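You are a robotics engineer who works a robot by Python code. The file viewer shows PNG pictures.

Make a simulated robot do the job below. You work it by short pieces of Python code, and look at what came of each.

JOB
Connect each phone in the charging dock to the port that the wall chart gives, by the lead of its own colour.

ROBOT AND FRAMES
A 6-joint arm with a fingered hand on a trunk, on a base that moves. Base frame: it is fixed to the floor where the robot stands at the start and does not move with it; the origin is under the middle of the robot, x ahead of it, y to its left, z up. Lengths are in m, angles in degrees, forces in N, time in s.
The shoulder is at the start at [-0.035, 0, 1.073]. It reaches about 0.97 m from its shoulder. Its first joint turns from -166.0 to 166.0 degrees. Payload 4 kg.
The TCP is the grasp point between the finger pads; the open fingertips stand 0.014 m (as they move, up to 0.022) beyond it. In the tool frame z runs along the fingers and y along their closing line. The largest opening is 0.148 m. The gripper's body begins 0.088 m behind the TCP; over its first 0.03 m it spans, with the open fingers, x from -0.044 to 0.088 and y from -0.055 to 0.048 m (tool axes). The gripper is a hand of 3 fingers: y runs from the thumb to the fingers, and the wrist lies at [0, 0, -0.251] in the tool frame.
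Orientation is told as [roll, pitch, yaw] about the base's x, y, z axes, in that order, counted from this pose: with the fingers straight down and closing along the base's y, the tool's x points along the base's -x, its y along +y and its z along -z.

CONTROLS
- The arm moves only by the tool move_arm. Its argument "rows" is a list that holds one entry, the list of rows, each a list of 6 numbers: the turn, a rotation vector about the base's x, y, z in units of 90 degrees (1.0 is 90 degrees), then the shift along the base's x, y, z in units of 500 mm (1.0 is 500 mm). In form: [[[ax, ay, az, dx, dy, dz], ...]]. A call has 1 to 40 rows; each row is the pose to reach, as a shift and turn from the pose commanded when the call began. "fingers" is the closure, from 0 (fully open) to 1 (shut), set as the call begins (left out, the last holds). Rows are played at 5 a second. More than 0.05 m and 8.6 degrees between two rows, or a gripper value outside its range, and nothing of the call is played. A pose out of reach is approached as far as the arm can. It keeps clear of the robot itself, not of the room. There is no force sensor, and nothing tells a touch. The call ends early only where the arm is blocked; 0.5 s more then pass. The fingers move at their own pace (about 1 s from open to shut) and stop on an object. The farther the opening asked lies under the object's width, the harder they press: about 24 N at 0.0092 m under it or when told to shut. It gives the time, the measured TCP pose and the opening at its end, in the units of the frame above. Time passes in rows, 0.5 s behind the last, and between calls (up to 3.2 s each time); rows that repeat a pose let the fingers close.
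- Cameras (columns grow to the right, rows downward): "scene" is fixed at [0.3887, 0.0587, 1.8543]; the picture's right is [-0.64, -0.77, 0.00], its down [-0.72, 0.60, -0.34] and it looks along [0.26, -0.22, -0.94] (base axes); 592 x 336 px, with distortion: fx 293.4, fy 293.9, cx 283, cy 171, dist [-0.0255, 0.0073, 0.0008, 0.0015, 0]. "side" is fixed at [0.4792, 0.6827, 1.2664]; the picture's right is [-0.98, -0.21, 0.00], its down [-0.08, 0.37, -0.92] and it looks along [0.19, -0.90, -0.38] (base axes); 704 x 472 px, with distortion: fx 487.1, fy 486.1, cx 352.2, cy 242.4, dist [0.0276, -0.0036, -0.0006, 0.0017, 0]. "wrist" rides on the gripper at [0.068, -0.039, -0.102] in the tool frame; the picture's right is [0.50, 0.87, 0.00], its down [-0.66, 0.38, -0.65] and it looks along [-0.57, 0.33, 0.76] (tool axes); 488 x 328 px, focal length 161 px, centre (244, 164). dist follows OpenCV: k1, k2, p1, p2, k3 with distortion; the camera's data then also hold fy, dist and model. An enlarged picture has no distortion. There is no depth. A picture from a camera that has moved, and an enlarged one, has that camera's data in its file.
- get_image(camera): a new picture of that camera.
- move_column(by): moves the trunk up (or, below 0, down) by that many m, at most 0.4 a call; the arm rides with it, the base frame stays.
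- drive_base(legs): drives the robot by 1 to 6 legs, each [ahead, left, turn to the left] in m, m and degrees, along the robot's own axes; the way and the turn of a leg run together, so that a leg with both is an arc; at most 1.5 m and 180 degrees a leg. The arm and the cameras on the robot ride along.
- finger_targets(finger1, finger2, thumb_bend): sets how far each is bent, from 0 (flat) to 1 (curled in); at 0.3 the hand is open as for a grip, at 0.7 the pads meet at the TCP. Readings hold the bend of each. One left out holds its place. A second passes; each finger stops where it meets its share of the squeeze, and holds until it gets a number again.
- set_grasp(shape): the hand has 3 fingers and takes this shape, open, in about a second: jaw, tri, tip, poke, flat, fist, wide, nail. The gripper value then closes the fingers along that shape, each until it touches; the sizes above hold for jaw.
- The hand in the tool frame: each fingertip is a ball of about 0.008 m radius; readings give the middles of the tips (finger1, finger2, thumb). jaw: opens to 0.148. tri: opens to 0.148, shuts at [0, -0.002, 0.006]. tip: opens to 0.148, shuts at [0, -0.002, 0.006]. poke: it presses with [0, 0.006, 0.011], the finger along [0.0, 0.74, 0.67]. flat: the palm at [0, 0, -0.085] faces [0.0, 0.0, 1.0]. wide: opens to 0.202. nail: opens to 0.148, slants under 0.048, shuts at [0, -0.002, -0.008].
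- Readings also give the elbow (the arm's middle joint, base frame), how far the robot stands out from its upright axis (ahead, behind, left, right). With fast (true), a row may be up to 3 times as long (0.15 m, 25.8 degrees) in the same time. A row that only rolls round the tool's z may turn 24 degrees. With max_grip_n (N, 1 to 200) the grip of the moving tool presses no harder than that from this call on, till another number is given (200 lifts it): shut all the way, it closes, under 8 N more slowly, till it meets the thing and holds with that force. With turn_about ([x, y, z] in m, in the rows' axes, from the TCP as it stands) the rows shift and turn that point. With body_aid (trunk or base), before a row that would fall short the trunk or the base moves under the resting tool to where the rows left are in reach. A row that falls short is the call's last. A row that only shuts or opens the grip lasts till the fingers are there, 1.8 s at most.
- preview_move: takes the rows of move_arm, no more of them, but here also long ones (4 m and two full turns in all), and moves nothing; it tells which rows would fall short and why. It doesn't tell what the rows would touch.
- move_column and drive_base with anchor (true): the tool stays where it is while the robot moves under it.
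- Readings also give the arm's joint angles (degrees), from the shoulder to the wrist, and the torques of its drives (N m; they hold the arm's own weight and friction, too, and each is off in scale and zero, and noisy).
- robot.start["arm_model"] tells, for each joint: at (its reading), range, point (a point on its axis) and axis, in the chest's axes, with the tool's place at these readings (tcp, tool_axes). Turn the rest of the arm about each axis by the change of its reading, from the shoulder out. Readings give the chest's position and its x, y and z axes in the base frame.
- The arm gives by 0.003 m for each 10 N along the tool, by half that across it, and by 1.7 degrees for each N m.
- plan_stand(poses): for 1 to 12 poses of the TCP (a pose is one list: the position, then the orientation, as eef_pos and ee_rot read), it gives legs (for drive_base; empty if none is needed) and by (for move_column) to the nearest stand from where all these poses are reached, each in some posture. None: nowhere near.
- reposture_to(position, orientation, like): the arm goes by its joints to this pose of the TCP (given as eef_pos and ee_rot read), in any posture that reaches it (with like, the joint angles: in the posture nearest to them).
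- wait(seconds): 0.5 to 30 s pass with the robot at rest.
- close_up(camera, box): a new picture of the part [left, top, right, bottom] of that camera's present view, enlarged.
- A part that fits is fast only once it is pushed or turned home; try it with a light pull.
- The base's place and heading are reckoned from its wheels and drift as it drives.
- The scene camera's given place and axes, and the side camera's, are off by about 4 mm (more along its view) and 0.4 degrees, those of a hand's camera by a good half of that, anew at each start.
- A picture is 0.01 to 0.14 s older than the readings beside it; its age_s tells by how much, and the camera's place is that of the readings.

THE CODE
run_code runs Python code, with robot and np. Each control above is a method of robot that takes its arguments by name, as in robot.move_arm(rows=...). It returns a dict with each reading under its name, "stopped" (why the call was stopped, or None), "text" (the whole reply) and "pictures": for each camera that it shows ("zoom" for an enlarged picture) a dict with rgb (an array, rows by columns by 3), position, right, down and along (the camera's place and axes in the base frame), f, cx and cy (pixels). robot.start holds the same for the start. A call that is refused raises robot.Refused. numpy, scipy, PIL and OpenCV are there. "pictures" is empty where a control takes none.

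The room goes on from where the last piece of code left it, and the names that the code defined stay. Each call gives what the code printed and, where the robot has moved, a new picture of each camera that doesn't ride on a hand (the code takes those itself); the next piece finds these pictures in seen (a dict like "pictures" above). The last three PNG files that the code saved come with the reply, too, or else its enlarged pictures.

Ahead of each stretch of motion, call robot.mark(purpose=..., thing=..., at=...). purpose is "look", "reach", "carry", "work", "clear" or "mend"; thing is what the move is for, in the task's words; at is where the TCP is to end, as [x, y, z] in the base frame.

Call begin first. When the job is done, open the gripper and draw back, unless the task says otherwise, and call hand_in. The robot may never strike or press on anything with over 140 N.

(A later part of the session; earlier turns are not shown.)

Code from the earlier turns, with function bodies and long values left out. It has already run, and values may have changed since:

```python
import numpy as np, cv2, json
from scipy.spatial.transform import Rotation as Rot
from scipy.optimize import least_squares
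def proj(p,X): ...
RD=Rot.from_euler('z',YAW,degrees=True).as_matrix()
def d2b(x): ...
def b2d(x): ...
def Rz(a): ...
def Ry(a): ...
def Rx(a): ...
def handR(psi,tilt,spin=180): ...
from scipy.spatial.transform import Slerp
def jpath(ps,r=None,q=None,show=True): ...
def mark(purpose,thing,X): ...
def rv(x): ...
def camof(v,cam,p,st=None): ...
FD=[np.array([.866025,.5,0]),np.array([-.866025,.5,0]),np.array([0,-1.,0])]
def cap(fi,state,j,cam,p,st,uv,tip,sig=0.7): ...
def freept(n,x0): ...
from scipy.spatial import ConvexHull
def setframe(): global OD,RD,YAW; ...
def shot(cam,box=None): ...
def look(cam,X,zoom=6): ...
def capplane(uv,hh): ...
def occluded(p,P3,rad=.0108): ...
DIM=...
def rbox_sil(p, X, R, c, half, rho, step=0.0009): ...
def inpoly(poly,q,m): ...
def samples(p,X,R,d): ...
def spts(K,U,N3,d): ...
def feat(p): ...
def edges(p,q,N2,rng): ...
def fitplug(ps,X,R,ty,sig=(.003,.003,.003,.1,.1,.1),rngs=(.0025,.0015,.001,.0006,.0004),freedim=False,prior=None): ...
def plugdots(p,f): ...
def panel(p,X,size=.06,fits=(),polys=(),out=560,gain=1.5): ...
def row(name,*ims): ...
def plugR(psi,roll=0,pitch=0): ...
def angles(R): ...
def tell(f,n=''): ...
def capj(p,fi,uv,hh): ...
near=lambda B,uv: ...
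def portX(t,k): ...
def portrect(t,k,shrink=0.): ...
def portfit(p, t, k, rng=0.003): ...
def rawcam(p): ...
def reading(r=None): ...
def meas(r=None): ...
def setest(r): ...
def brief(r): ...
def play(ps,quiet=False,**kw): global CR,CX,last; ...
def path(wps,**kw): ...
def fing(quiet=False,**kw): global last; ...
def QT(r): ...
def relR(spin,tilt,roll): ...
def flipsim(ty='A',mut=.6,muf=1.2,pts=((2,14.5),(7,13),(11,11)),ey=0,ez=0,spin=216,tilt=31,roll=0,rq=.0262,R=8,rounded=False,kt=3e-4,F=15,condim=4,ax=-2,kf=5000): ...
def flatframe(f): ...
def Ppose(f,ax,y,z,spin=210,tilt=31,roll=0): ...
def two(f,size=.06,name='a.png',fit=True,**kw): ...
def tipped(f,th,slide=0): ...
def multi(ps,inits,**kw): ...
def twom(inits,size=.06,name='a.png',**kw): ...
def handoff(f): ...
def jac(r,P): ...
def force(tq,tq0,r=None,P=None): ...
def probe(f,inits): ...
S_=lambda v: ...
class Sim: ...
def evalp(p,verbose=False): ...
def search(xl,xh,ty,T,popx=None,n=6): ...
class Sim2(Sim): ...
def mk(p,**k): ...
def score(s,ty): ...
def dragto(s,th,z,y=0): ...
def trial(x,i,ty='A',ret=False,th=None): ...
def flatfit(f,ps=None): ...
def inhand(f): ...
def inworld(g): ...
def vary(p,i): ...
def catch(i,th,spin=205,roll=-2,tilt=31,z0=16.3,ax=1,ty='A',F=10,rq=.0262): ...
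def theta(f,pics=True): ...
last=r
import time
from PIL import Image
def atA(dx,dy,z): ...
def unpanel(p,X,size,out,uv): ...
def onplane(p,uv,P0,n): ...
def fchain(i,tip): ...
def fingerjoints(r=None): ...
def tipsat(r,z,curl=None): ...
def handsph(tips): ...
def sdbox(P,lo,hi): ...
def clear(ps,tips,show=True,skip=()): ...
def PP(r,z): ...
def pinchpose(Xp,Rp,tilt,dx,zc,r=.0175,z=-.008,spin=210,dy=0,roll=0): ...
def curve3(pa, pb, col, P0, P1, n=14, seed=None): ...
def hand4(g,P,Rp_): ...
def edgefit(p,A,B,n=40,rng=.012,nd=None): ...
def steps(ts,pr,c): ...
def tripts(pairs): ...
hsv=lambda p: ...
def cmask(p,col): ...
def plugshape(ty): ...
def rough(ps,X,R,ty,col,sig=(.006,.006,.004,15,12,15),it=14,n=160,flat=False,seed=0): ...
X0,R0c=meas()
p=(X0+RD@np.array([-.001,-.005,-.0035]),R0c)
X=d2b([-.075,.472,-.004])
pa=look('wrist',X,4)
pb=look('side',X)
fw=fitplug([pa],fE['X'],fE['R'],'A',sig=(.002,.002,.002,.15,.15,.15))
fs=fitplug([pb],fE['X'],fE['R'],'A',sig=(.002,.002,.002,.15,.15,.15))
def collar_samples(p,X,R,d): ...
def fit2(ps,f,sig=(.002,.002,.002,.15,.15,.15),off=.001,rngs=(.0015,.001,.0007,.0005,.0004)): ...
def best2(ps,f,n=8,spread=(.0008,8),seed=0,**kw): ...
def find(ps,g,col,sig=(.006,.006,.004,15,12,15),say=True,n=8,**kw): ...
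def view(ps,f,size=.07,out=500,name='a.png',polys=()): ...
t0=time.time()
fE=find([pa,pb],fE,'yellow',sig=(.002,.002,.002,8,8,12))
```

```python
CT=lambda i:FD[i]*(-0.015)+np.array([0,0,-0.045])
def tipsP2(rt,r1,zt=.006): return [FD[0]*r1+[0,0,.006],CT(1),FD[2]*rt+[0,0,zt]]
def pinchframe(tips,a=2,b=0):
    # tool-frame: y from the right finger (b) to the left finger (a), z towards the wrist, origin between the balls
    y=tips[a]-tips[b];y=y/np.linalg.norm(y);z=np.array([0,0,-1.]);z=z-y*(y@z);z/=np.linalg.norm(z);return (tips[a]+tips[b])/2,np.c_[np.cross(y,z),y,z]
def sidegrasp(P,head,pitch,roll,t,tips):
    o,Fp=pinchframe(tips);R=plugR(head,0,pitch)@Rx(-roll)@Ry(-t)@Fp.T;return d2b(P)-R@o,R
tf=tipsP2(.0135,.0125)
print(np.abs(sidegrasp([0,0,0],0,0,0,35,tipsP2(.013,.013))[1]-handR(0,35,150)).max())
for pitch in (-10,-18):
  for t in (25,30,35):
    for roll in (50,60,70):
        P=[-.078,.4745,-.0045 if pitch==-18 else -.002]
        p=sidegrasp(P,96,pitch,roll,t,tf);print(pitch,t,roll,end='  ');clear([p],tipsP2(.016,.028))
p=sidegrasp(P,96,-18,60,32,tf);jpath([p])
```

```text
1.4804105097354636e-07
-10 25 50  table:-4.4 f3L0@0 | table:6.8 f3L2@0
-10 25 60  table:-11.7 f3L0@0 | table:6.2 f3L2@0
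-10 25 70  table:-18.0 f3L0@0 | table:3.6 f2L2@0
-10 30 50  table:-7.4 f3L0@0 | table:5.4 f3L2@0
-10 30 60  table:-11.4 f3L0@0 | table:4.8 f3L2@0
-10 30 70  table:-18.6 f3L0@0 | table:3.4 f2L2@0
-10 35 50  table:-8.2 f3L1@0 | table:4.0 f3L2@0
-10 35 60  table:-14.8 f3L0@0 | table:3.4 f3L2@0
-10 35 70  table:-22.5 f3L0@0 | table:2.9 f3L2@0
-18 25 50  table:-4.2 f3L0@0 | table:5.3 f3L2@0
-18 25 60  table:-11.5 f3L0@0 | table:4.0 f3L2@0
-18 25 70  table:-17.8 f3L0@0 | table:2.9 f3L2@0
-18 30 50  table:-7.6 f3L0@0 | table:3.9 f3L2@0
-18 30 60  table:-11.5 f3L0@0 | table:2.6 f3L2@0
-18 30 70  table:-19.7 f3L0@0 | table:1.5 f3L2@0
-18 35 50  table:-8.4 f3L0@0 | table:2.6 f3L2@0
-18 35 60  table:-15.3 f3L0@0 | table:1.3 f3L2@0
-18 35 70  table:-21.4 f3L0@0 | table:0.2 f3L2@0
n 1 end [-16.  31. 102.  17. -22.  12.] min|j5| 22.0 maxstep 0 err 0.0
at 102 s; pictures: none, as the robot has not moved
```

```python
def thumbN(r): return FD[2]*r+np.array([0,0,np.interp(r,[4.3e-3,.027,.06],[-.0003,-.0015,.003])])
def fingN(i,r): return FD[i]*r+np.array([0,0,.006])
def variant(name,rl,ru=None,extra=0.):
    # returns tips, index of the left finger, index of the right finger; rl is the static (lower) finger's radius
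    lo,up,cu_={'T1':(2,0,1),'2T':(1,2,0),'12':(0,1,2),'T2':(2,1,0),'1T':(0,2,1),'21':(1,0,2)}[name]
    mkf=lambda i,r,num:(thumbN(r) if (i==2 and num) else fingN(i,r))
    T=[None]*3;T[cu_]=CT(cu_);T[lo]=mkf(lo,rl,False)
    rs=np.arange(0,.04,.0002);ru=rs[np.argmin([abs(np.linalg.norm(mkf(up,r,True)-T[lo])-.0228) for r in rs])];T[up]=mkf(up,ru+extra,True)
    return T,lo,up
def sidegrasp(P,head,pitch,roll,t,tips,a,b):
    o,Fp=pinchframe(tips,a,b);R=plugR(head,0,pitch)@Rx(-roll)@Ry(-t)@Fp.T;return d2b(P)-R@o,R
for name,rl in [('T1',.008),('T1',.011),('2T',.013),('2T',.018),('2T',.008),('21',.013)]:
    T,lo,up=variant(name,rl);To,_,_=variant(name,rl,extra=.014)
    for t in (25,32):
        s=''
        for roll in (45,55,65):
            p=sidegrasp([-.078,.4745,-.0035],96,-15,roll,t,T,lo,up);b=clear([p],To,show=False);s+=f"  roll {roll}: {b['table'][0]*1e3:.1f} {b['table'][1]} tip {b['tabletip'][0]*1e3:.1f}"
        pi_=sidegrasp([-.013,-.021,.018],0,0,0,t,T,lo,up);b=clear([pi_],T,show=False)
        print(name,rl,t,s,'| insert',{k:(round(v[0]*1e3,1),v[1]) for k,v in b.items() if v[0]<.006})
```

```text
T1 0.008 25   roll 45: 4.9 f3L1 tip 8.1  roll 55: -1.8 f3L0 tip 6.4  roll 65: -9.1 f3L0 tip 1.1 | insert {'tabletip': (np.float64(4.1), 'nail3'), 'dock': (np.float64(-1.9), 'f3L1'), 'docktip': (np.float64(-1.4), 'f3L2')}
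T1 0.008 32   roll 45: 1.3 f3L1 tip 8.0  roll 55: -6.3 f3L0 tip 5.9  roll 65: -12.2 f3L0 tip 1.0 | insert {'tabletip': (np.float64(4.1), 'nail3'), 'dock': (np.float64(0.1), 'f3L1'), 'docktip': (np.float64(0.6), 'f3L2')}
T1 0.011 25   roll 45: 2.4 f3L1 tip 7.9  roll 55: -4.3 f3L0 tip 6.8  roll 65: -11.2 f3L0 tip 3.7 | insert {'tabletip': (np.float64(4.1), 'nail3'), 'dock': (np.float64(-0.2), 'f3L1'), 'docktip': (np.float64(0.3), 'f3L2')}
T1 0.011 32   roll 45: -1.3 f3L1 tip 6.0  roll 55: -9.1 f3L0 tip 4.9  roll 65: -13.7 f3L0 tip 3.6 | insert {'tabletip': (np.float64(4.1), 'nail3'), 'dock': (np.float64(1.8), 'f3L1'), 'docktip': (np.float64(2.3), 'f3L2')}
2T 0.013 25   roll 45: 4.2 f2L1 tip 6.1  roll 55: 0.8 f2L1 tip 4.9  roll 65: -5.0 f2L0 tip 3.9 | insert {'tabletip': (np.float64(4.5), 'nail2'), 'dock': (np.float64(-2.9), 'f3L1'), 'docktip': (np.float64(-2.4), 'f3L2'), 'ph': (np.float64(4.9), 'f3L1')}
2T 0.013 32   roll 45: 1.1 f2L1 tip 3.9  roll 55: -3.0 f2L1 tip 2.7  roll 65: -8.3 f2L1 tip 1.7 | insert {'tabletip': (np.float64(4.5), 'nail2'), 'dock': (np.float64(-1.8), 'f3L1'), 'docktip': (np.float64(-1.3), 'f3L2')}
2T 0.018 25   roll 45: -0.5 f2L1 tip 2.0  roll 55: -4.4 f2L1 tip 0.9  roll 65: -8.9 f2L1 tip -0.1 | insert {'tabletip': (np.float64(4.2), 'nail2'), 'dock': (np.float64(-6.2), 'f3L1'), 'docktip': (np.float64(-5.6), 'f3L2'), 'ph': (np.float64(-1.2), 'f3L0')}
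2T 0.018 32   roll 45: -3.5 f2L1 tip -0.1  roll 55: -8.2 f2L1 tip -1.2  roll 65: -11.6 f2L1 tip -2.2 | insert {'tabletip': (np.float64(4.3), 'nail2'), 'dock': (np.float64(-4.7), 'f3L1'), 'docktip': (np.float64(-4.2), 'f3L2'), 'ph': (np.float64(3.0), 'f3L1')}
2T 0.008 25   roll 45: 8.2 f2L1 tip 8.1  roll 55: 5.2 f2L1 tip 7.9  roll 65: 0.7 f2L0 tip 7.6 | insert {'tabletip': (np.float64(4.8), 'nail2'), 'dock': (np.float64(-0.4), 'f2L1'), 'docktip': (np.float64(0.1), 'f2L2')}
2T 0.008 32   roll 45: 5.2 f2L1 tip 7.5  roll 55: 1.5 f2L1 tip 6.4  roll 65: -3.2 f2L1 tip 5.3 | insert {'tabletip': (np.float64(4.8), 'nail2'), 'dock': (np.float64(1.2), 'f3L1'), 'docktip': (np.float64(1.7), 'f3L2')}
21 0.013 25   roll 45: -13.2 f2L1 tip -8.8  roll 55: -18.3 f2L1 tip -9.6  roll 65: -21.5 f2L1 tip -10.2 | insert {'tabletip': (np.float64(5.6), 'nail1'), 'docktip': (np.float64(1.9), 'nail2'), 'ph': (np.float64(-7.0), 'f3L0')}
21 0.013 32   roll 45: -15.2 f2L1 tip -9.9  roll 55: -19.2 f2L1 tip -10.6  roll 65: -22.4 f2L1 tip -11.1 | insert {'tabletip': (np.float64(6.0), 'nail1'), 'docktip': (np.float64(0.9), 'nail2'), 'ph': (np.float64(0.1), 'f3L0')}
at 102 s; pictures: none, as the robot has not moved
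```

```python
def variant(name,rl,extra=0.,num=False):
    lo,up,cu_={'T1':(2,0,1),'2T':(1,2,0),'12':(0,1,2),'T2':(2,1,0),'1T':(0,2,1),'21':(1,0,2)}[name]
    mkf=lambda i,r,num:(thumbN(r) if (i==2 and num) else fingN(i,r))
    T=[None]*3;T[cu_]=CT(cu_);T[lo]=mkf(lo,rl,num)
    rs=np.arange(0,.04,.0002);ru=rs[np.argmin([abs(np.linalg.norm(mkf(up,r,True)-T[lo])-.0228) for r in rs])];T[up]=mkf(up,ru+extra,True)
    return T,lo,up
for name,rl,num in [('T1',.0145,False),('T1',.005,True),('T1',.010,True),('T1',.002,True)]:
    T,lo,up=variant(name,rl,num=num);To,_,_=variant(name,rl,extra=.014,num=num)
    for t in (20,25,30):
        s=''
        for roll in (35,42,50):
            p=sidegrasp([-.078,.4745,-.0035],96,-15,roll,t,T,lo,up);b=clear([p],To,show=False);s+=f"  roll {roll}: {b['table'][0]*1e3:.1f} {b['table'][1]} tip {b['tabletip'][0]*1e3:.1f}"
        pi_=sidegrasp([-.013,-.021,.018],0,0,0,t,T,lo,up);b=clear([pi_],T,show=False)
        print(name,rl,num,t,s,'| insert',{k:(round(float(v[0])*1e3,1),v[1]) for k,v in b.items() if v[0]<.004})
```

```text
T1 0.0145 False 20   roll 35: 6.1 f3L1 tip 7.9  roll 42: 3.5 f3L1 tip 7.0  roll 50: -1.7 f3L0 tip 6.1 | insert {'dock': (-1.1, 'f1L1'), 'docktip': (-0.6, 'f1L2')}
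T1 0.0145 False 25   roll 35: 3.8 f3L1 tip 6.6  roll 42: 0.8 f3L1 tip 5.7  roll 50: -5.1 f3L0 tip 4.8 | insert {'dock': (0.3, 'f1L1'), 'docktip': (0.8, 'f1L2')}
T1 0.0145 False 30   roll 35: 1.6 f3L1 tip 5.3  roll 42: -1.6 f3L1 tip 4.5  roll 50: -7.3 f3L0 tip 3.5 | insert {'dock': (1.7, 'f1L1'), 'docktip': (2.2, 'f1L2')}
T1 0.005 True 20   roll 35: -1.7 f2L0 tip 5.9  roll 42: -5.9 f2L0 tip 2.1  roll 50: -10.7 f2L0 tip -2.3 | insert {'dock': (-9.9, 'f3L1'), 'docktip': (-7.3, 'f3L2'), 'ph': (-5.6, 'f3L0')}
T1 0.005 True 25   roll 35: -4.3 f2L0 tip 4.5  roll 42: -8.2 f2L0 tip 0.8  roll 50: -12.7 f2L0 tip -3.6 | insert {'dock': (-7.1, 'f3L1'), 'docktip': (-6.3, 'f3L2'), 'ph': (-2.2, 'f3L0')}
T1 0.005 True 30   roll 35: -7.1 f2L0 tip 3.4  roll 42: -10.7 f2L0 tip -0.1  roll 50: -14.8 f2L0 tip -4.3 | insert {'dock': (-5.7, 'f3L1'), 'docktip': (-5.2, 'f3L2'), 'ph': (1.3, 'f3L1')}
T1 0.01 True 20   roll 35: 6.2 f2L0 tip 8.0  roll 42: 1.0 f3L0 tip 4.5  roll 50: -6.4 f3L0 tip 0.3 | insert {'dock': (-6.3, 'f3L0'), 'docktip': (-4.6, 'f3L2'), 'ph': (-0.9, 'f3L0')}
T1 0.01 True 25   roll 35: 3.3 f2L0 tip 6.9  roll 42: -3.2 f3L0 tip 3.5  roll 50: -11.7 f3L0 tip -0.5 | insert {'dock': (-4.3, 'f3L1'), 'docktip': (-3.8, 'f3L2'), 'ph': (2.2, 'f3L0')}
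T1 0.01 True 30   roll 35: 0.2 f2L0 tip 5.9  roll 42: -6.2 f3L0 tip 2.8  roll 50: -11.5 f3L0 tip -0.9 | insert {'dock': (-3.4, 'f3L1'), 'docktip': (-2.9, 'f3L2')}
T1 0.002 True 20   roll 35: -5.8 f2L0 tip 5.5  roll 42: -10.5 f2L0 tip 1.7  roll 50: -15.8 f2L0 tip -2.3 | insert {'dock': (-10.8, 'f3L1'), 'docktip': (-8.6, 'f3L2'), 'ph': (-7.5, 'f3L0')}
T1 0.002 True 25   roll 35: -8.1 f2L0 tip 4.0  roll 42: -12.6 f2L0 tip 0.1  roll 50: -17.5 f2L0 tip -4.3 | insert {'dock': (-8.5, 'f3L1'), 'docktip': (-7.6, 'f3L2'), 'ph': (-3.9, 'f3L0')}
T1 0.002 True 30   roll 35: -10.6 f2L0 tip 2.7  roll 42: -14.8 f2L0 tip -1.2  roll 50: -19.4 f2L0 tip -5.7 | insert {'dock': (-6.9, 'f3L1'), 'docktip': (-6.4, 'f3L2'), 'ph': (-0.2, 'f3L0')}
at 102 s; pictures: none, as the robot has not moved
```

```python
T,lo,up=variant('T1',.0145);To,_,_=variant('T1',.0145,extra=.018)
def ballpose(B,head,pitch,roll,t,T=T,lo=lo,up=up,i=2):
    R=sidegrasp([0,0,0],head,pitch,roll,t,T,lo,up)[1];return d2b(B)-R@T[i],R
Pc=np.array([-.078,.475,-.0045]);Hd=Rz(96)
def rel(f,l,z): return Pc+Hd@np.array([f,l,0])+[0,0,z]
for fw_ in (0,.003,.006):
  for roll,t in [(30,15),(30,22),(38,15),(38,22),(45,15)]:
    p=ballpose(rel(fw_,.006,-.0135-fw_*.4),96,-20,roll,t);b=clear([p],To,show=False);print(fw_,roll,t,round(b['table'][0]*1e3,1),b['table'][1],round(b['tabletip'][0]*1e3,1))
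for z in (-.006,-.003,0,.004):
  s=''
  for roll,t in [(45,25),(55,25),(65,25),(55,32),(65,32)]:
    p=ballpose(rel(-.001,.004,z),96,-3,roll,t);b=clear([p],To,show=False);s+=f" ({roll},{t}) {b['table'][0]*1e3:.1f} {b['table'][1]}"
  print(z,s)
```

```text
0 30 15 12.0 f3L1 10.9
0 30 22 9.1 f3L1 10.9
0 38 15 10.5 f3L0 10.9
0 38 22 5.7 f3L0 9.8
0 45 15 7.6 f3L0 10.6
0.003 30 15 15.0 f3L1 13.9
0.003 30 22 12.0 f3L1 13.9
0.003 38 15 13.2 f3L0 13.9
0.003 38 22 8.1 f3L0 12.8
0.003 45 15 10.6 f3L0 13.6
0.006 30 15 16.3 f2L1 16.8
0.006 30 22 13.4 f2L1 16.8
0.006 38 15 15.1 f2L1 16.8
0.006 38 22 10.8 f3L0 15.8
0.006 45 15 13.3 f3L0 16.6
-0.006  (45,25) -2.4 f3L0 (55,25) -7.2 f3L0 (65,25) -13.5 f3L0 (55,32) -12.7 f3L0 (65,32) -16.9 f3L0
-0.003  (45,25) -0.4 f3L1 (55,25) -6.9 f3L0 (65,25) -13.3 f3L0 (55,32) -10.0 f3L0 (65,32) -13.9 f3L0
0  (45,25) 1.6 f3L1 (55,25) -5.0 f3L0 (65,25) -10.3 f3L0 (55,32) -7.3 f3L1 (65,32) -13.2 f3L0
0.004  (45,25) 3.7 f3L1 (55,25) -1.6 f3L0 (65,25) -7.8 f3L0 (55,32) -4.3 f3L1 (65,32) -11.7 f3L0
at 102 s; pictures: none, as the robot has not moved
```

```python
for fw_ in (-.002,0):
 for pitch in (-20,-28,-36):
  s=''
  for roll,t in [(45,25),(55,25),(65,25),(55,30),(65,30)]:
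    p=sidegrasp(rel(fw_,.001,-.4*fw_),96,pitch,roll,t,T,lo,up);b=clear([p],To,show=False);s+=f" ({roll},{t}) {b['table'][0]*1e3:.1f} {b['table'][1]}/{b['tabletip'][0]*1e3:.1f}"
  print(fw_,pitch,s)
```

```text
-0.002 -20  (45,25) -1.8 f3L1/3.1 (55,25) -8.7 f3L0/1.6 (65,25) -15.2 f3L0/0.4 (55,30) -11.3 f3L0/0.4 (65,30) -15.8 f3L0/-0.9
-0.002 -28  (45,25) -0.6 f3L1/2.1 (55,25) -8.3 f3L0/0.0 (65,25) -13.1 f3L0/-1.9 (55,30) -9.5 f3L0/-1.2 (65,30) -16.5 f3L0/-3.0
-0.002 -36  (45,25) -0.0 f3L1/1.2 (55,25) -7.4 f3L0/-1.5 (65,25) -13.4 f3L0/-3.9 (55,30) -8.4 f3L1/-2.6 (65,30) -15.7 f3L0/-5.0
0 -20  (45,25) -0.3 f3L0/5.1 (55,25) -6.7 f3L0/3.6 (65,25) -14.1 f3L0/2.3 (55,30) -10.6 f3L0/2.4 (65,30) -15.0 f3L0/1.1
0 -28  (45,25) 1.0 f3L1/4.1 (55,25) -6.3 f3L0/2.0 (65,25) -13.9 f3L0/0.1 (55,30) -9.8 f3L0/0.8 (65,30) -14.5 f3L0/-1.1
0 -36  (45,25) 1.9 f3L1/3.2 (55,25) -5.7 f3L0/0.4 (65,25) -11.7 f3L0/-2.0 (55,30) -8.0 f3L0/-0.6 (65,30) -14.8 f3L0/-3.0
at 102 s; pictures: none, as the robot has not moved
```

```python
X0,R0c=meas()
pU=ballpose(rel(.003,.007,-.017),96,-20,38,18)            # thumb under the plug's left edge
pP=(pU[0]-pU[1][:,2]*.03+RD@Hd@np.array([.008,0,0]),pU[1])
mid=(X0+RD@np.array([-.008,.006,.036]),Slerp([0,1],Rot.from_matrix([R0c,pU[1]]))(.25).as_matrix())
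ps1=path([(X0+RD@np.array([0,.002,.015]),R0c),mid],v=.02,w=6); ps2=path([(pP[0]+[0,0,.012],Slerp([0,1],Rot.from_matrix([R0c,pU[1]]))(.8).as_matrix()),pP],v=.02,w=5,start=mid)
clear(ps1,last['fingertips']);clear([mid],tipsat(.082,.006));clear(ps2[:4],tipsat(.07,.006));clear(ps2,tipsat(.0145,.006));Q,_=jpath(ps1+ps2);print(Q[::2].round(0))
def plugclear(ps,tips,f):
    C,RAD,N=handsph(tips);L,W_,T_=DIM[f['ty']][:3];best=(9,)
    for j,(X,R) in enumerate(ps):
        P=(X+C@R.T-f['X'])@f['R'];d=np.minimum(sdbox(P,[-L/2,-W_/2,-T_/2],[L/2,W_/2,T_/2]),sdbox(P,[-L/2-.03,-.0027,-.0027],[L/2+.009,.0027,.0027]));d=np.minimum(d,sdbox(P,[0,-.006,-.002],[L/2+.009,.006,.002]))-RAD;i=d.argmin()
        if d[i]<best[0]: best=(round(d[i],4),N[i],j)
    return best
fP=dict(X=d2b(Pc),R=plugR(96,8,-20),ty='A')
print(plugclear(ps1,last['fingertips'],fP),plugclear(ps2,tipsat(.04,.006),fP),plugclear(ps2,tipsat(.0145,.006),fP),plugclear(path([pU],start=pP,v=.005),To,fP))
clear(path([pU],start=pP,v=.005),To)
```

```text
table:9.9 f2L1@0 | table:4.2 f2L2@0
table:26.4 f3L1@0 | table:13.6 nail2@0
table:19.7 f3L1@3 | table:13.6 nail2@0
table:15.9 f2L1@8 | table:8.8 f2L2@8
n 13 end [-24.  33.  82. -51.  33.  92.] min|j5| 31.0 maxstep [ 2.  3.  5. 10.  5. 13.] err 0.0
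[[-11.  45.  53.  16.  58.   7.]
 [-14.  39.  61.   9.  50.  17.]
 [-15.  37.  64.   6.  47.  21.]
 [-17.  34.  71.  -4.  39.  34.]
 [-20.  32.  78. -21.  32.  55.]
 [-23.  32.  82. -42.  31.  81.]
 [-24.  33.  82. -51.  33.  92.]]
(np.float64(0.0125), 'nail2', 0) (np.float64(-0.0025), 'f2L2', 8) (np.float64(-0.0002), 'nail2', 8) (np.float64(-0.0018), 'f3L2', 5)
table:10.5 f3L0@8 | table:13.7 f3L2@8
at 102 s; pictures: none, as the robot has not moved
```

```python
pP=(pU[0]-pU[1][:,2]*.042+RD@Hd@np.array([.010,0,0]),pU[1])
ps2=path([(pP[0]+[0,0,.006],Slerp([0,1],Rot.from_matrix([R0c,pU[1]]))(.8).as_matrix()),pP],v=.02,w=5,start=mid)
print(plugclear(ps2,tipsat(.04,.006),fP),plugclear(ps2,tipsat(.0145,.006),fP)); clear(ps2,tipsat(.06,.006))
mark('reach','yellow lead, large plug',pU[0])
r=play(ps1,quiet=True)
r=robot.set_grasp(shape='jaw');last=r;setest(r)
r=play(ps2,fingers=0.912,max_grip_n=200)
print(r['fingertips'])
r=fing(finger1=0.56,finger2=1.0); print(r['fingertips'])
```

```text
(np.float64(0.0051), 'nail2', 6) (np.float64(0.0097), 'nail2', 8)
table:21.0 f3L1@5 | table:13.9 nail2@0
t 106.5  D [-102.3  480.2   25.5] read-cmd [ 0.7  1.3 -2.1] [-0.2  0.1 -0. ] bend [0.66, 0.66, 0.65] tips [[-13.3, 6.7, 6.3], [-0.1, -16.9, 6.1]] 
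  q [-24.8, 32.3, 0.0, 82.7, -50.5, 33.7, 91.1] tq [-1.96, -22.77, -0.86, -7.5, -0.26, -0.04, -0.02]
[[0.0132, 0.0074, 0.0064], [-0.0133, 0.0067, 0.0063], [-0.0001, -0.0169, 0.0061]]
t 107.8  D [-102.3  480.2   25.5] read-cmd [ 0.6  1.2 -2. ] [-0.3  0.1  0.1] bend [0.56, 0.89, 0.66] tips [[18.8, -10.5, -24.8], [0.0, -15.0, 5.2]] 
  q [-24.8, 32.3, 0.0, 82.7, -50.4, 33.7, 91.0] tq [-1.53, -22.28, -0.59, -7.08, -0.3, -0.15, 0.05]
[[0.0289, 0.0174, 0.0053], [0.0188, -0.0105, -0.0248], [0.0, -0.015, 0.0052]]
at 108 s; pictures: scene, side
```

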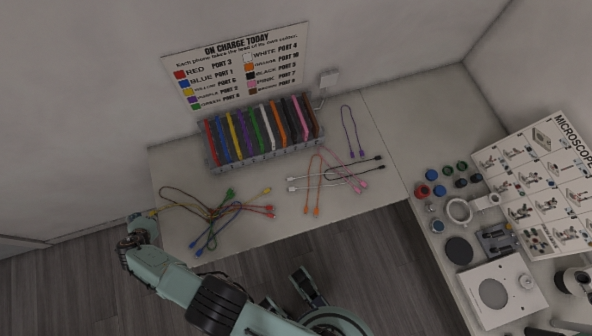

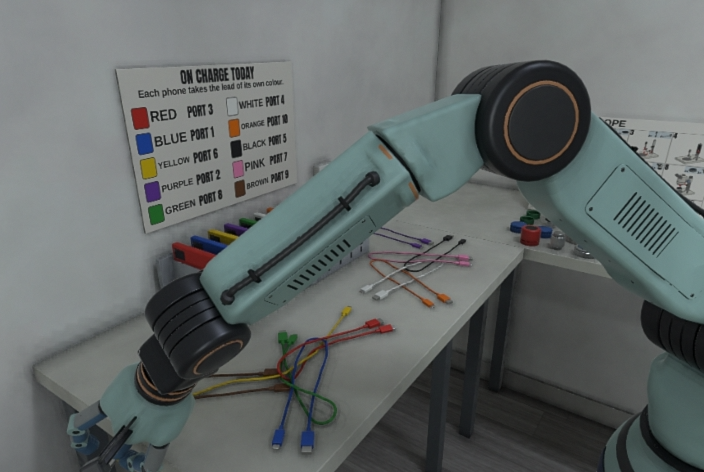

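```python
pa=look('wrist',fP['X'],5);pb=look('side',fP['X'])
fE=find([pa,pb],fP,'yellow',sig=(.003,.003,.003,8,8,12));view([pa,pb],fE,.08,600)
```

```text
fit pos mm [-77.  475.7  -1.8] head,pitch,roll [ 97.6 -18.7  29.8] sd [0.3  1.79 0.66 0.72 0.62 0.82] inl 0.60/91
   offsets [[-0.1, -0.4, 0.0]] rough [-77.5 474.8  -3. ] [ 91. -26.  19.]
at 108 s; pictures: a.png
```

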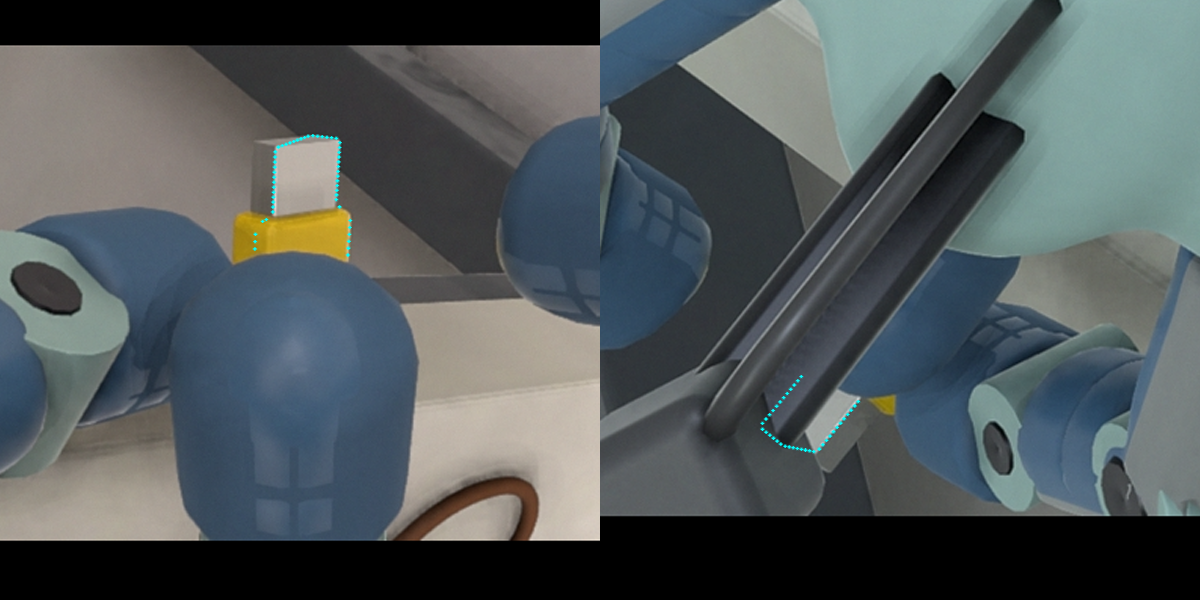

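```python
pU0=(pU[0]+pU[1]@(pinchframe(T,lo,up)[1][:,1])*.003,pU[1])
ps=path([(pU0[0]-pU[1][:,2]*.015,pU[1]),pU0],v=.012,blend=.2)
print(plugclear(ps,To,fP));clear(ps,To)
r=play(ps); print(r['fingertips'],r['bend'])
pa=look('wrist',fP['X'],5);pb=look('side',fP['X']);pc=look('scene',fP['X'])
row('a.png',*[panel(p,fP['X'],.08,[fP|dict(d=DIM['A'])],out=500) for p in (pa,pb,pc)])
```

```text
(np.float64(0.0013), 'f3L2', 3)
table:9.5 f3L0@4 | table:12.0 f3L2@3
t 109.4  D [-79.3 473.4 -10.2] read-cmd [0.5 0.6 0.3] [-0.2 -0.  -0. ] bend [0.56, 1.0, 0.35] tips [[18.7, -10.3, -45.8], [0.0, -15.0, 5.2]] 
  q [-22.4, 36.6, 0.0, 80.5, -51.8, 30.7, 91.4] tq [-1.23, -23.35, -0.56, -7.06, -0.21, -0.09, 0.0]
[[0.0289, 0.0174, 0.0053], [0.0187, -0.0103, -0.0458], [0.0, -0.015, 0.0052]] [0.56, 1.0, 0.35]
at 109 s; pictures: scene, side, a.png
```

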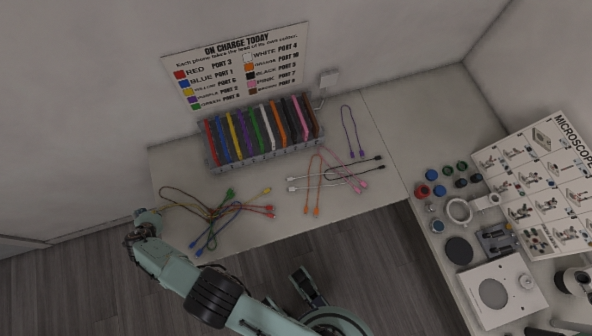

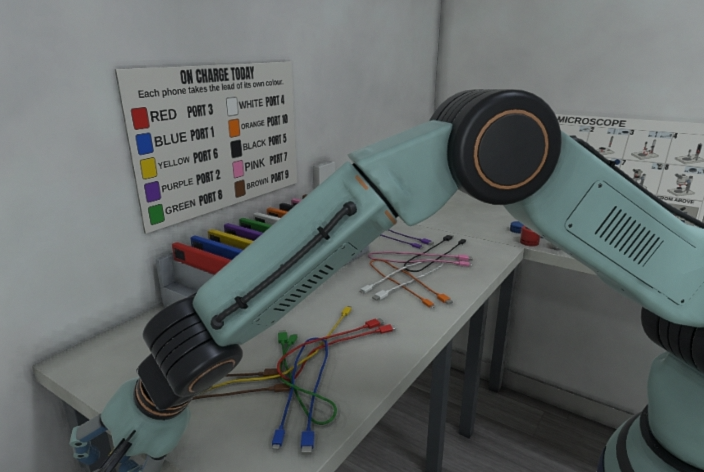

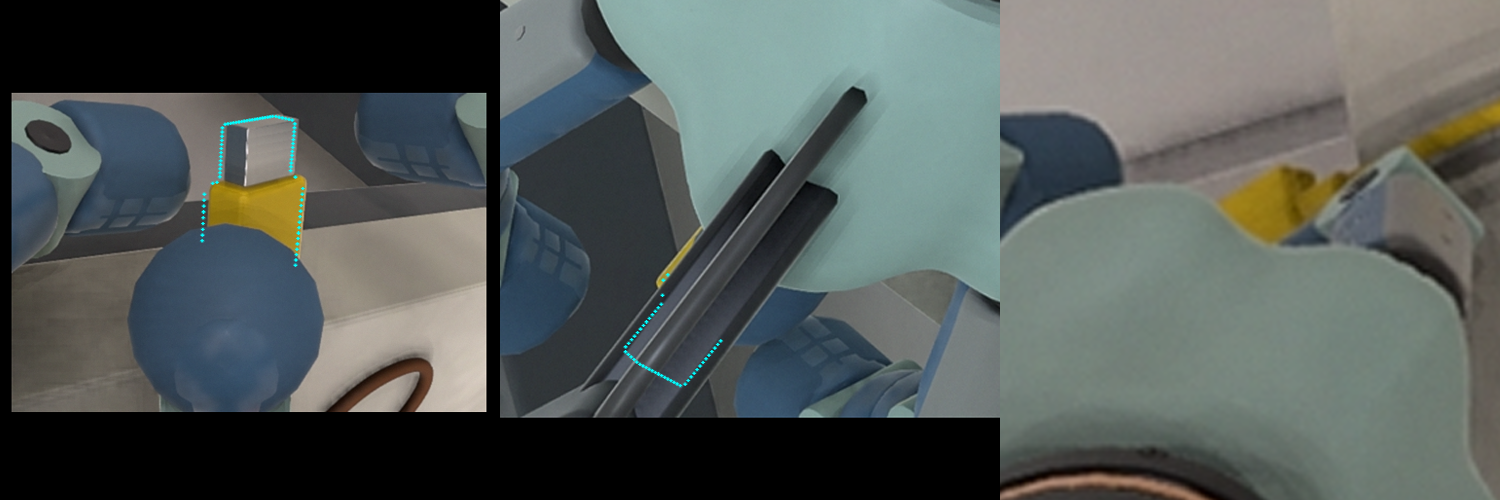

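```python
pF=sidegrasp(rel(-.0005,.001,.001),96,-21,47,20,T,lo,up)
ps=path([pF],v=.006,w=4); clear(ps,To); print(plugclear(ps,To,fP))
r=play(ps)
pa=look('wrist',fP['X'],5)
f=find([pa],fP,'yellow',sig=(.002,.002,.002,5,5,12),sig_=None) if False else best2([pa],dict(fP,R=plugR(96,15,-18)),n=14,spread=(.001,10)); tell(f)
def inpinch(f,tips=None,a=2,b=0):
    tips=[np.array(t) for t in (tips or last['fingertips'])];g=inhand(f)
    print('balls in plug frame',[(g['R'].T@(tips[i]-g['X'])*1e3).round(1).tolist() for i in (a,b)],'wrist dir',(g['R'].T@[0,0,-1]).round(2))
inpinch(f); view([pa],f,.06,600)
```

```text
table:1.0 f3L0@3 | table:5.4 f3L2@3
(np.float64(-0.0032), 'f3L2', 3)
t 110.5  D [-79.7 467.9   2.7] read-cmd [0.8 1.8 0.3] [0.2 0.1 0.1] bend [0.56, 1.0, 0.35] tips [[18.7, -10.3, -45.8], [0.0, -15.0, 5.2]] 
  q [-22.3, 33.1, 0.0, 89.6, -78.5, 24.5, 114.1] tq [-1.29, -21.89, -0.42, -7.17, -0.22, 0.12, -0.04]
 pos mm [-76.8 475.5  -3. ] head,pitch,roll [ 96.7 -15.9  22.2] sd [0.18 1.22 0.37 0.52 0.25 0.59] inl 0.75/85
balls in plug frame [[-1.4, 6.8, -12.3], [11.9, -5.2, 27.3]] wrist dir [-0.28  0.89  0.36]
at 111 s; pictures: scene, side, a.png
```

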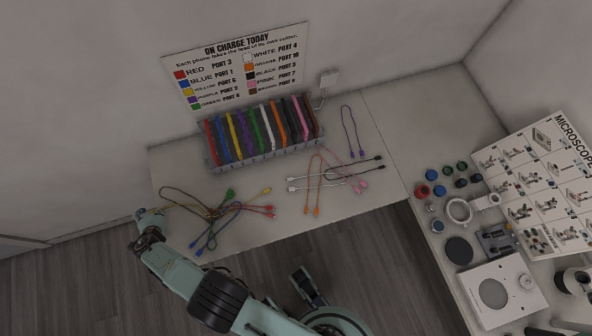

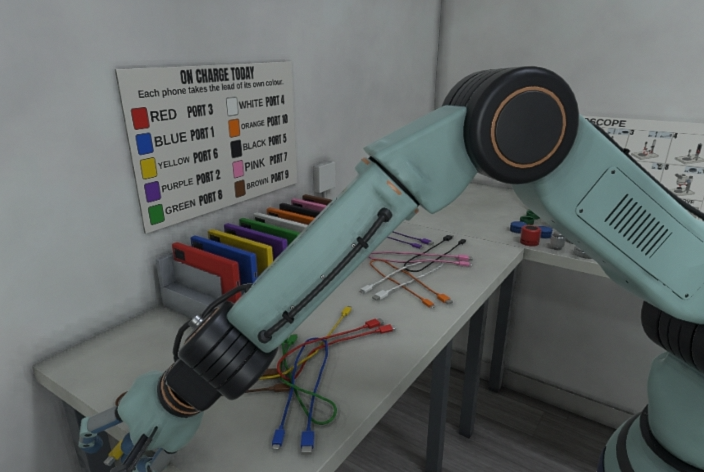

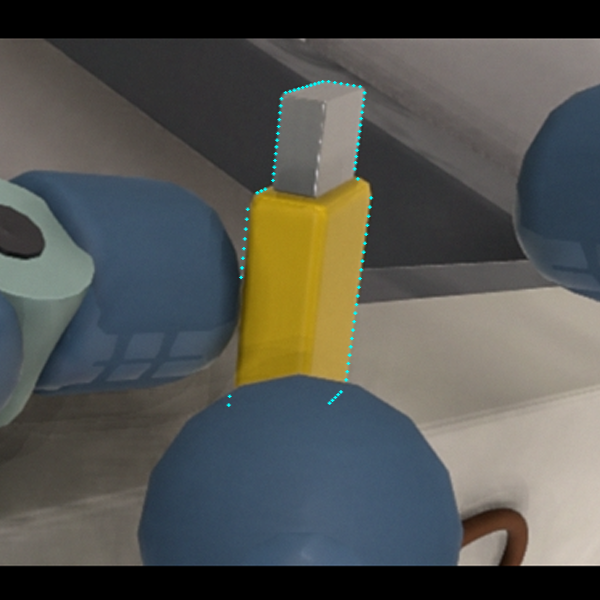

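```python
r=fing(finger1=0.71); print(r['fingertips'],r['bend'])
pa=look('wrist',fP['X'],5)
f=best2([pa],dict(f,R=f['R']@Rx(14)),n=16,spread=(.0012,10)); tell(f); inpinch(f); view([pa],f,.06,600)
```

```text
t 111.9  D [-79.7 467.9   2.7] read-cmd [1.  2.4 0.4] [0.2 0.1 0.1] bend [0.7, 1.0, 0.35] tips [[18.7, -10.3, -45.8], [-0.2, -16.0, 5.5]] 
  q [-22.3, 33.1, 0.0, 89.5, -78.3, 24.6, 113.9] tq [-0.39, -21.03, -0.58, -6.17, -0.07, 0.46, 0.0]
[[0.0061, 0.004, 0.0052], [0.0187, -0.0103, -0.0458], [-0.0002, -0.016, 0.0055]] [0.7, 1.0, 0.35]
 pos mm [-77.3 476.4  -3.4] head,pitch,roll [ 89.9 -12.4  48.6] sd [0.16 1.78 0.33 1.27 1.1  1.05] inl 0.30/64
balls in plug frame [[-4.0, -0.3, -14.3], [-3.5, 1.5, 6.6]] wrist dir [-0.31  0.95 -0.06]
at 112 s; pictures: scene, side, a.png
```

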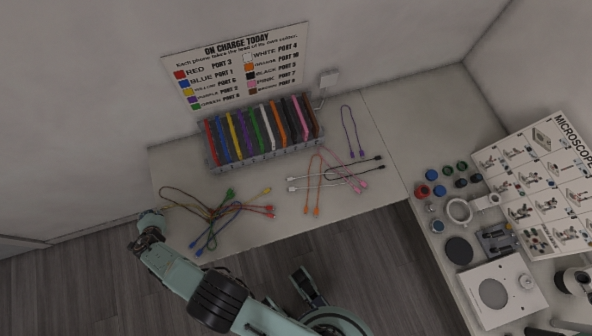

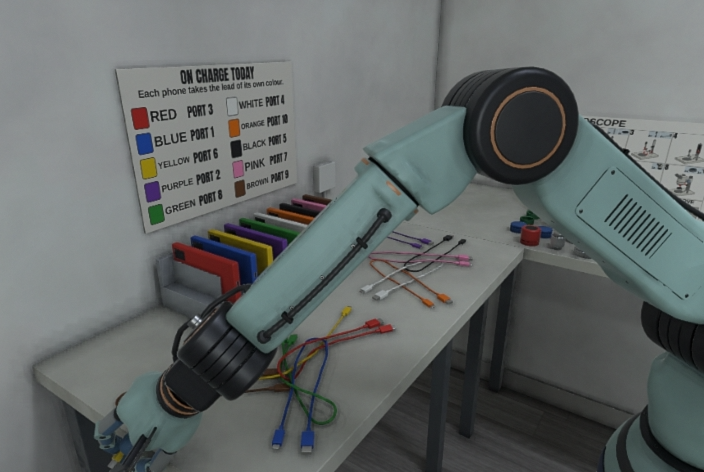

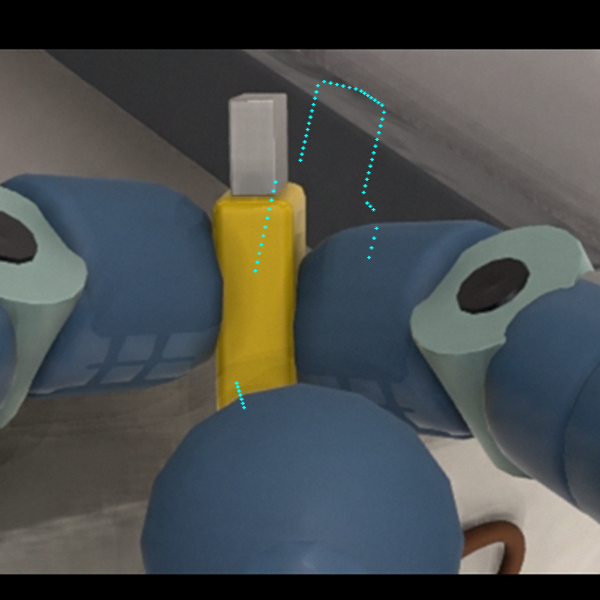

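```python
g0=dict(X=f['X'],R=plugR(96,38,-22),ty='A')
f=find([pa],g0,'yellow',sig=(.003,.003,.003,6,6,10),n=16); inpinch(f); view([pa],f,.05,700)
```

```text
fit pos mm [-78.4 473.8  -6.6] head,pitch,roll [ 97.2 -24.5  37.4] sd [0.1  1.57 0.19 0.48 0.29 0.9 ] inl 0.81/53
   offsets [] rough [-79.6 472.7  -4.9] [101. -27.  44.]
balls in plug frame [[0.4, 4.3, -10.5], [-4.1, 1.1, 9.7]] wrist dir [-0.37  0.93  0.08]
at 112 s; pictures: a.png
```

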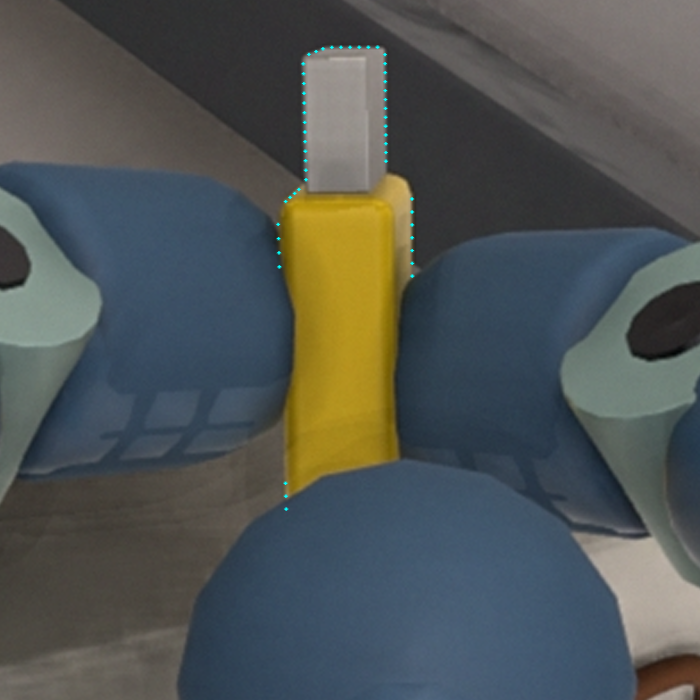

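```python
gT=inhand(f); tipsT=last['fingertips']
def portpose(g,t,k,gap,dy=0,dz=0,roll=90,head=0,pitch=0):
    # gap: distance from the plug's metal tip to the port's face (negative: inside)
    Rp_=plugR(head,roll,pitch);d=DIM[t];P=portX(t,k)+RD@np.array([-gap,dy,dz])-Rp_[:,0]*(d[0]/2+d[3]);R=Rp_@g['R'].T;return P-R@g['X'],R
for gap in (.015,0,-.005,-.009): clear([portpose(gT,'A',6,gap)],tipsT)
X0,R0c=meas()
W=[(X0+RD@np.array([0,.004,.02]),R0c),hand4(gT,[-.075,.42,.07],plugR(75,65,-15)),hand4(gT,[-.075,.25,.10],plugR(35,88,-5)),hand4(gT,[-.07,.05,.07],plugR(5,90,0)),portpose(gT,'A',6,.022,dz=.012),portpose(gT,'A',6,.012)]
ps=path(W,v=.03,w=6.5,blend=.3);Q,_=jpath(ps);print(Q[::3].round(0));clear(ps[:3],tipsT);clear(ps[3:],tipsT)
```

```text
table:22.7 f1L1@0 | table:5.4 nail1@0 | dock:22.3 f3L1@0 | dock:22.8 f3L2@0 | ph6:16.4 cam@0
table:22.7 f1L1@0 | table:5.4 nail1@0 | dock:7.3 f3L1@0 | dock:7.8 f3L2@0 | ph6:14.4 cam@0 | ph5:17.8 f3L2@0
table:22.7 f1L1@0 | table:5.4 nail1@0 | dock:2.3 f3L1@0 | dock:2.8 f3L2@0 | ph5:13.1 f3L1@0 | ph5:13.6 f3L2@0
table:22.7 f1L1@0 | table:5.4 nail1@0 | dock:-1.7 f3L1@0 | dock:-1.2 f3L2@0 | ph5:9.8 f3L1@0 | ph5:10.6 f3L2@0
n 27 end [33. 23. 97. 28. 32. 91.] min|j5| 25.0 maxstep [ 3.  3.  3. 12.  5.  8.] err 0.0
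[[-23.  32.  90. -77.  25. 113.]
 [-21.  30.  83. -46.  32.  93.]
 [-17.  30.  74. -23.  45.  85.]
 [-11.  26.  75. -11.  50.  89.]
 [ -3.  21.  82.   0.  49.  93.]
 [  6.  17.  88.  11.  49.  96.]
 [ 15.  13.  96.  16.  41.  97.]
 [ 25.  13. 102.  22.  36.  96.]
 [ 32.  19.  99.  27.  33.  92.]]
table:4.7 f3L1@0 | table:6.9 f3L2@0
table:22.4 f3L1@0 | table:5.4 nail1@23 | dock:19.3 f3L1@23 | dock:19.8 f3L2@23 | ph6:15.5 cam@23 | ph5:28.5 f3L2@23
at 112 s; pictures: none, as the robot has not moved
```

```python
mark('carry','yellow lead, large plug',W[-1][0])
r=play(ps); print(r['fingertips'])
g=inworld(gT); Xv=g['X']+g['R'][:,0]*.015
pa=look('wrist',Xv,5);pb=look('side',Xv)
f=best2([pa],g,n=8,spread=(.0005,4)); tell(f); inpinch(f)
row('a.png',panel(pa,Xv,.07,[f],[portrect('A',6)],out=700),panel(pb,Xv,.09,[f],[portrect('A',6)],out=700))
```

```text
t 118.0  D [-41.5 -24.5  23.3] read-cmd [-0.  -2.3  0.3] [-0.1  0.3 -0.1] bend [0.71, 1.0, 0.35] tips [[18.7, -10.3, -45.8], [0.3, -14.9, 5.1]] 
  q [33.0, 23.0, 0.0, 96.2, 26.9, 32.7, 91.6] tq [1.51, -20.14, -0.22, -6.54, 0.16, -0.37, -0.02]
[[0.0056, 0.0024, 0.0049], [0.0187, -0.0103, -0.0458], [0.0003, -0.0149, 0.0051]]
 pos mm [-31.9 -21.2  17.5] head,pitch,roll [ 0.4  2.6 88.3] sd [0.42 1.94 0.51 1.51 1.99 4.49] inl 0.06/50
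balls in plug frame [[-0.2, 5.2, -9.4], [-4.4, 2.1, 8.0]] wrist dir [-0.32  0.94  0.1 ]
at 118 s; pictures: scene, side, a.png
```

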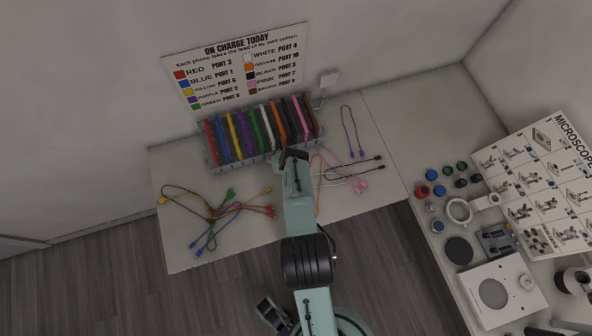

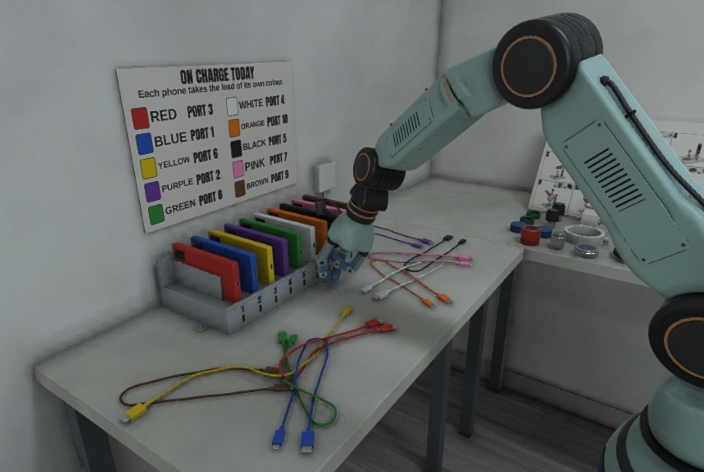

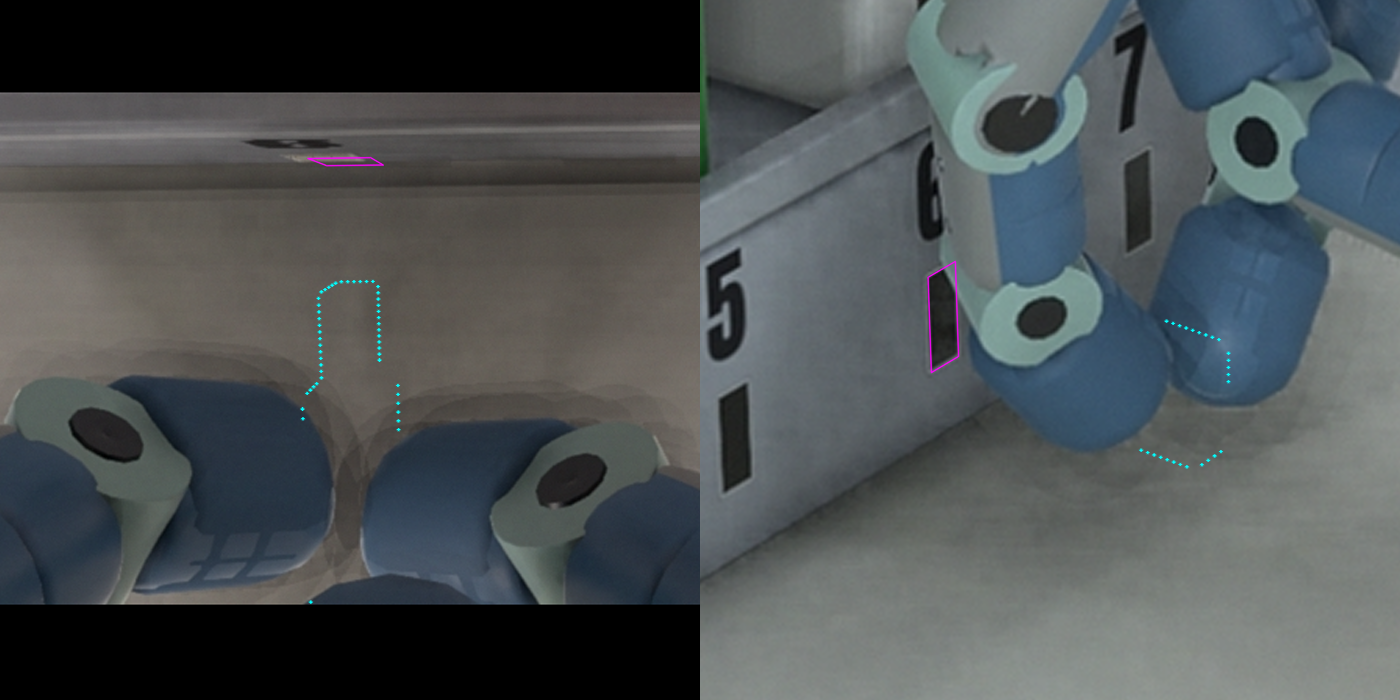

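```python
pf=portfit(pa,'A',6); print('port seen',pf)
X=d2b([-.065,.43,.004]);pb=look('side',X,5);pc=look('scene',X)
fY=find([pb,pc],dict(X=X,R=plugR(85,0,0),ty='A'),'yellow',sig=(.012,.012,.003,20,8,10))
view([pb,pc],fY,.12,500)
pe=look('side',d2b([-.14,.28,0]),2)
Image.fromarray(np.clip(pe['rgb']*1.4,0,255).astype(np.uint8)).resize((1056,708),Image.LANCZOS).save('s2.png')
```

```text
port seen (array([231.1352,  41.7954]), np.float64(2.2245650238621177), array([-10.125,  -2.25 ]))
fit pos mm [-40.9 428.4   4.6] head,pitch,roll [90.1 -3.   0.6] sd [0.35 0.79 0.68 0.69 0.49 0.52] inl 0.80/171
   offsets [[-0.3, 0.3, -0.1]] rough [-41.1 427.9   4.7] [90. -3.  8.]
at 118 s; pictures: a.png, s2.png
```

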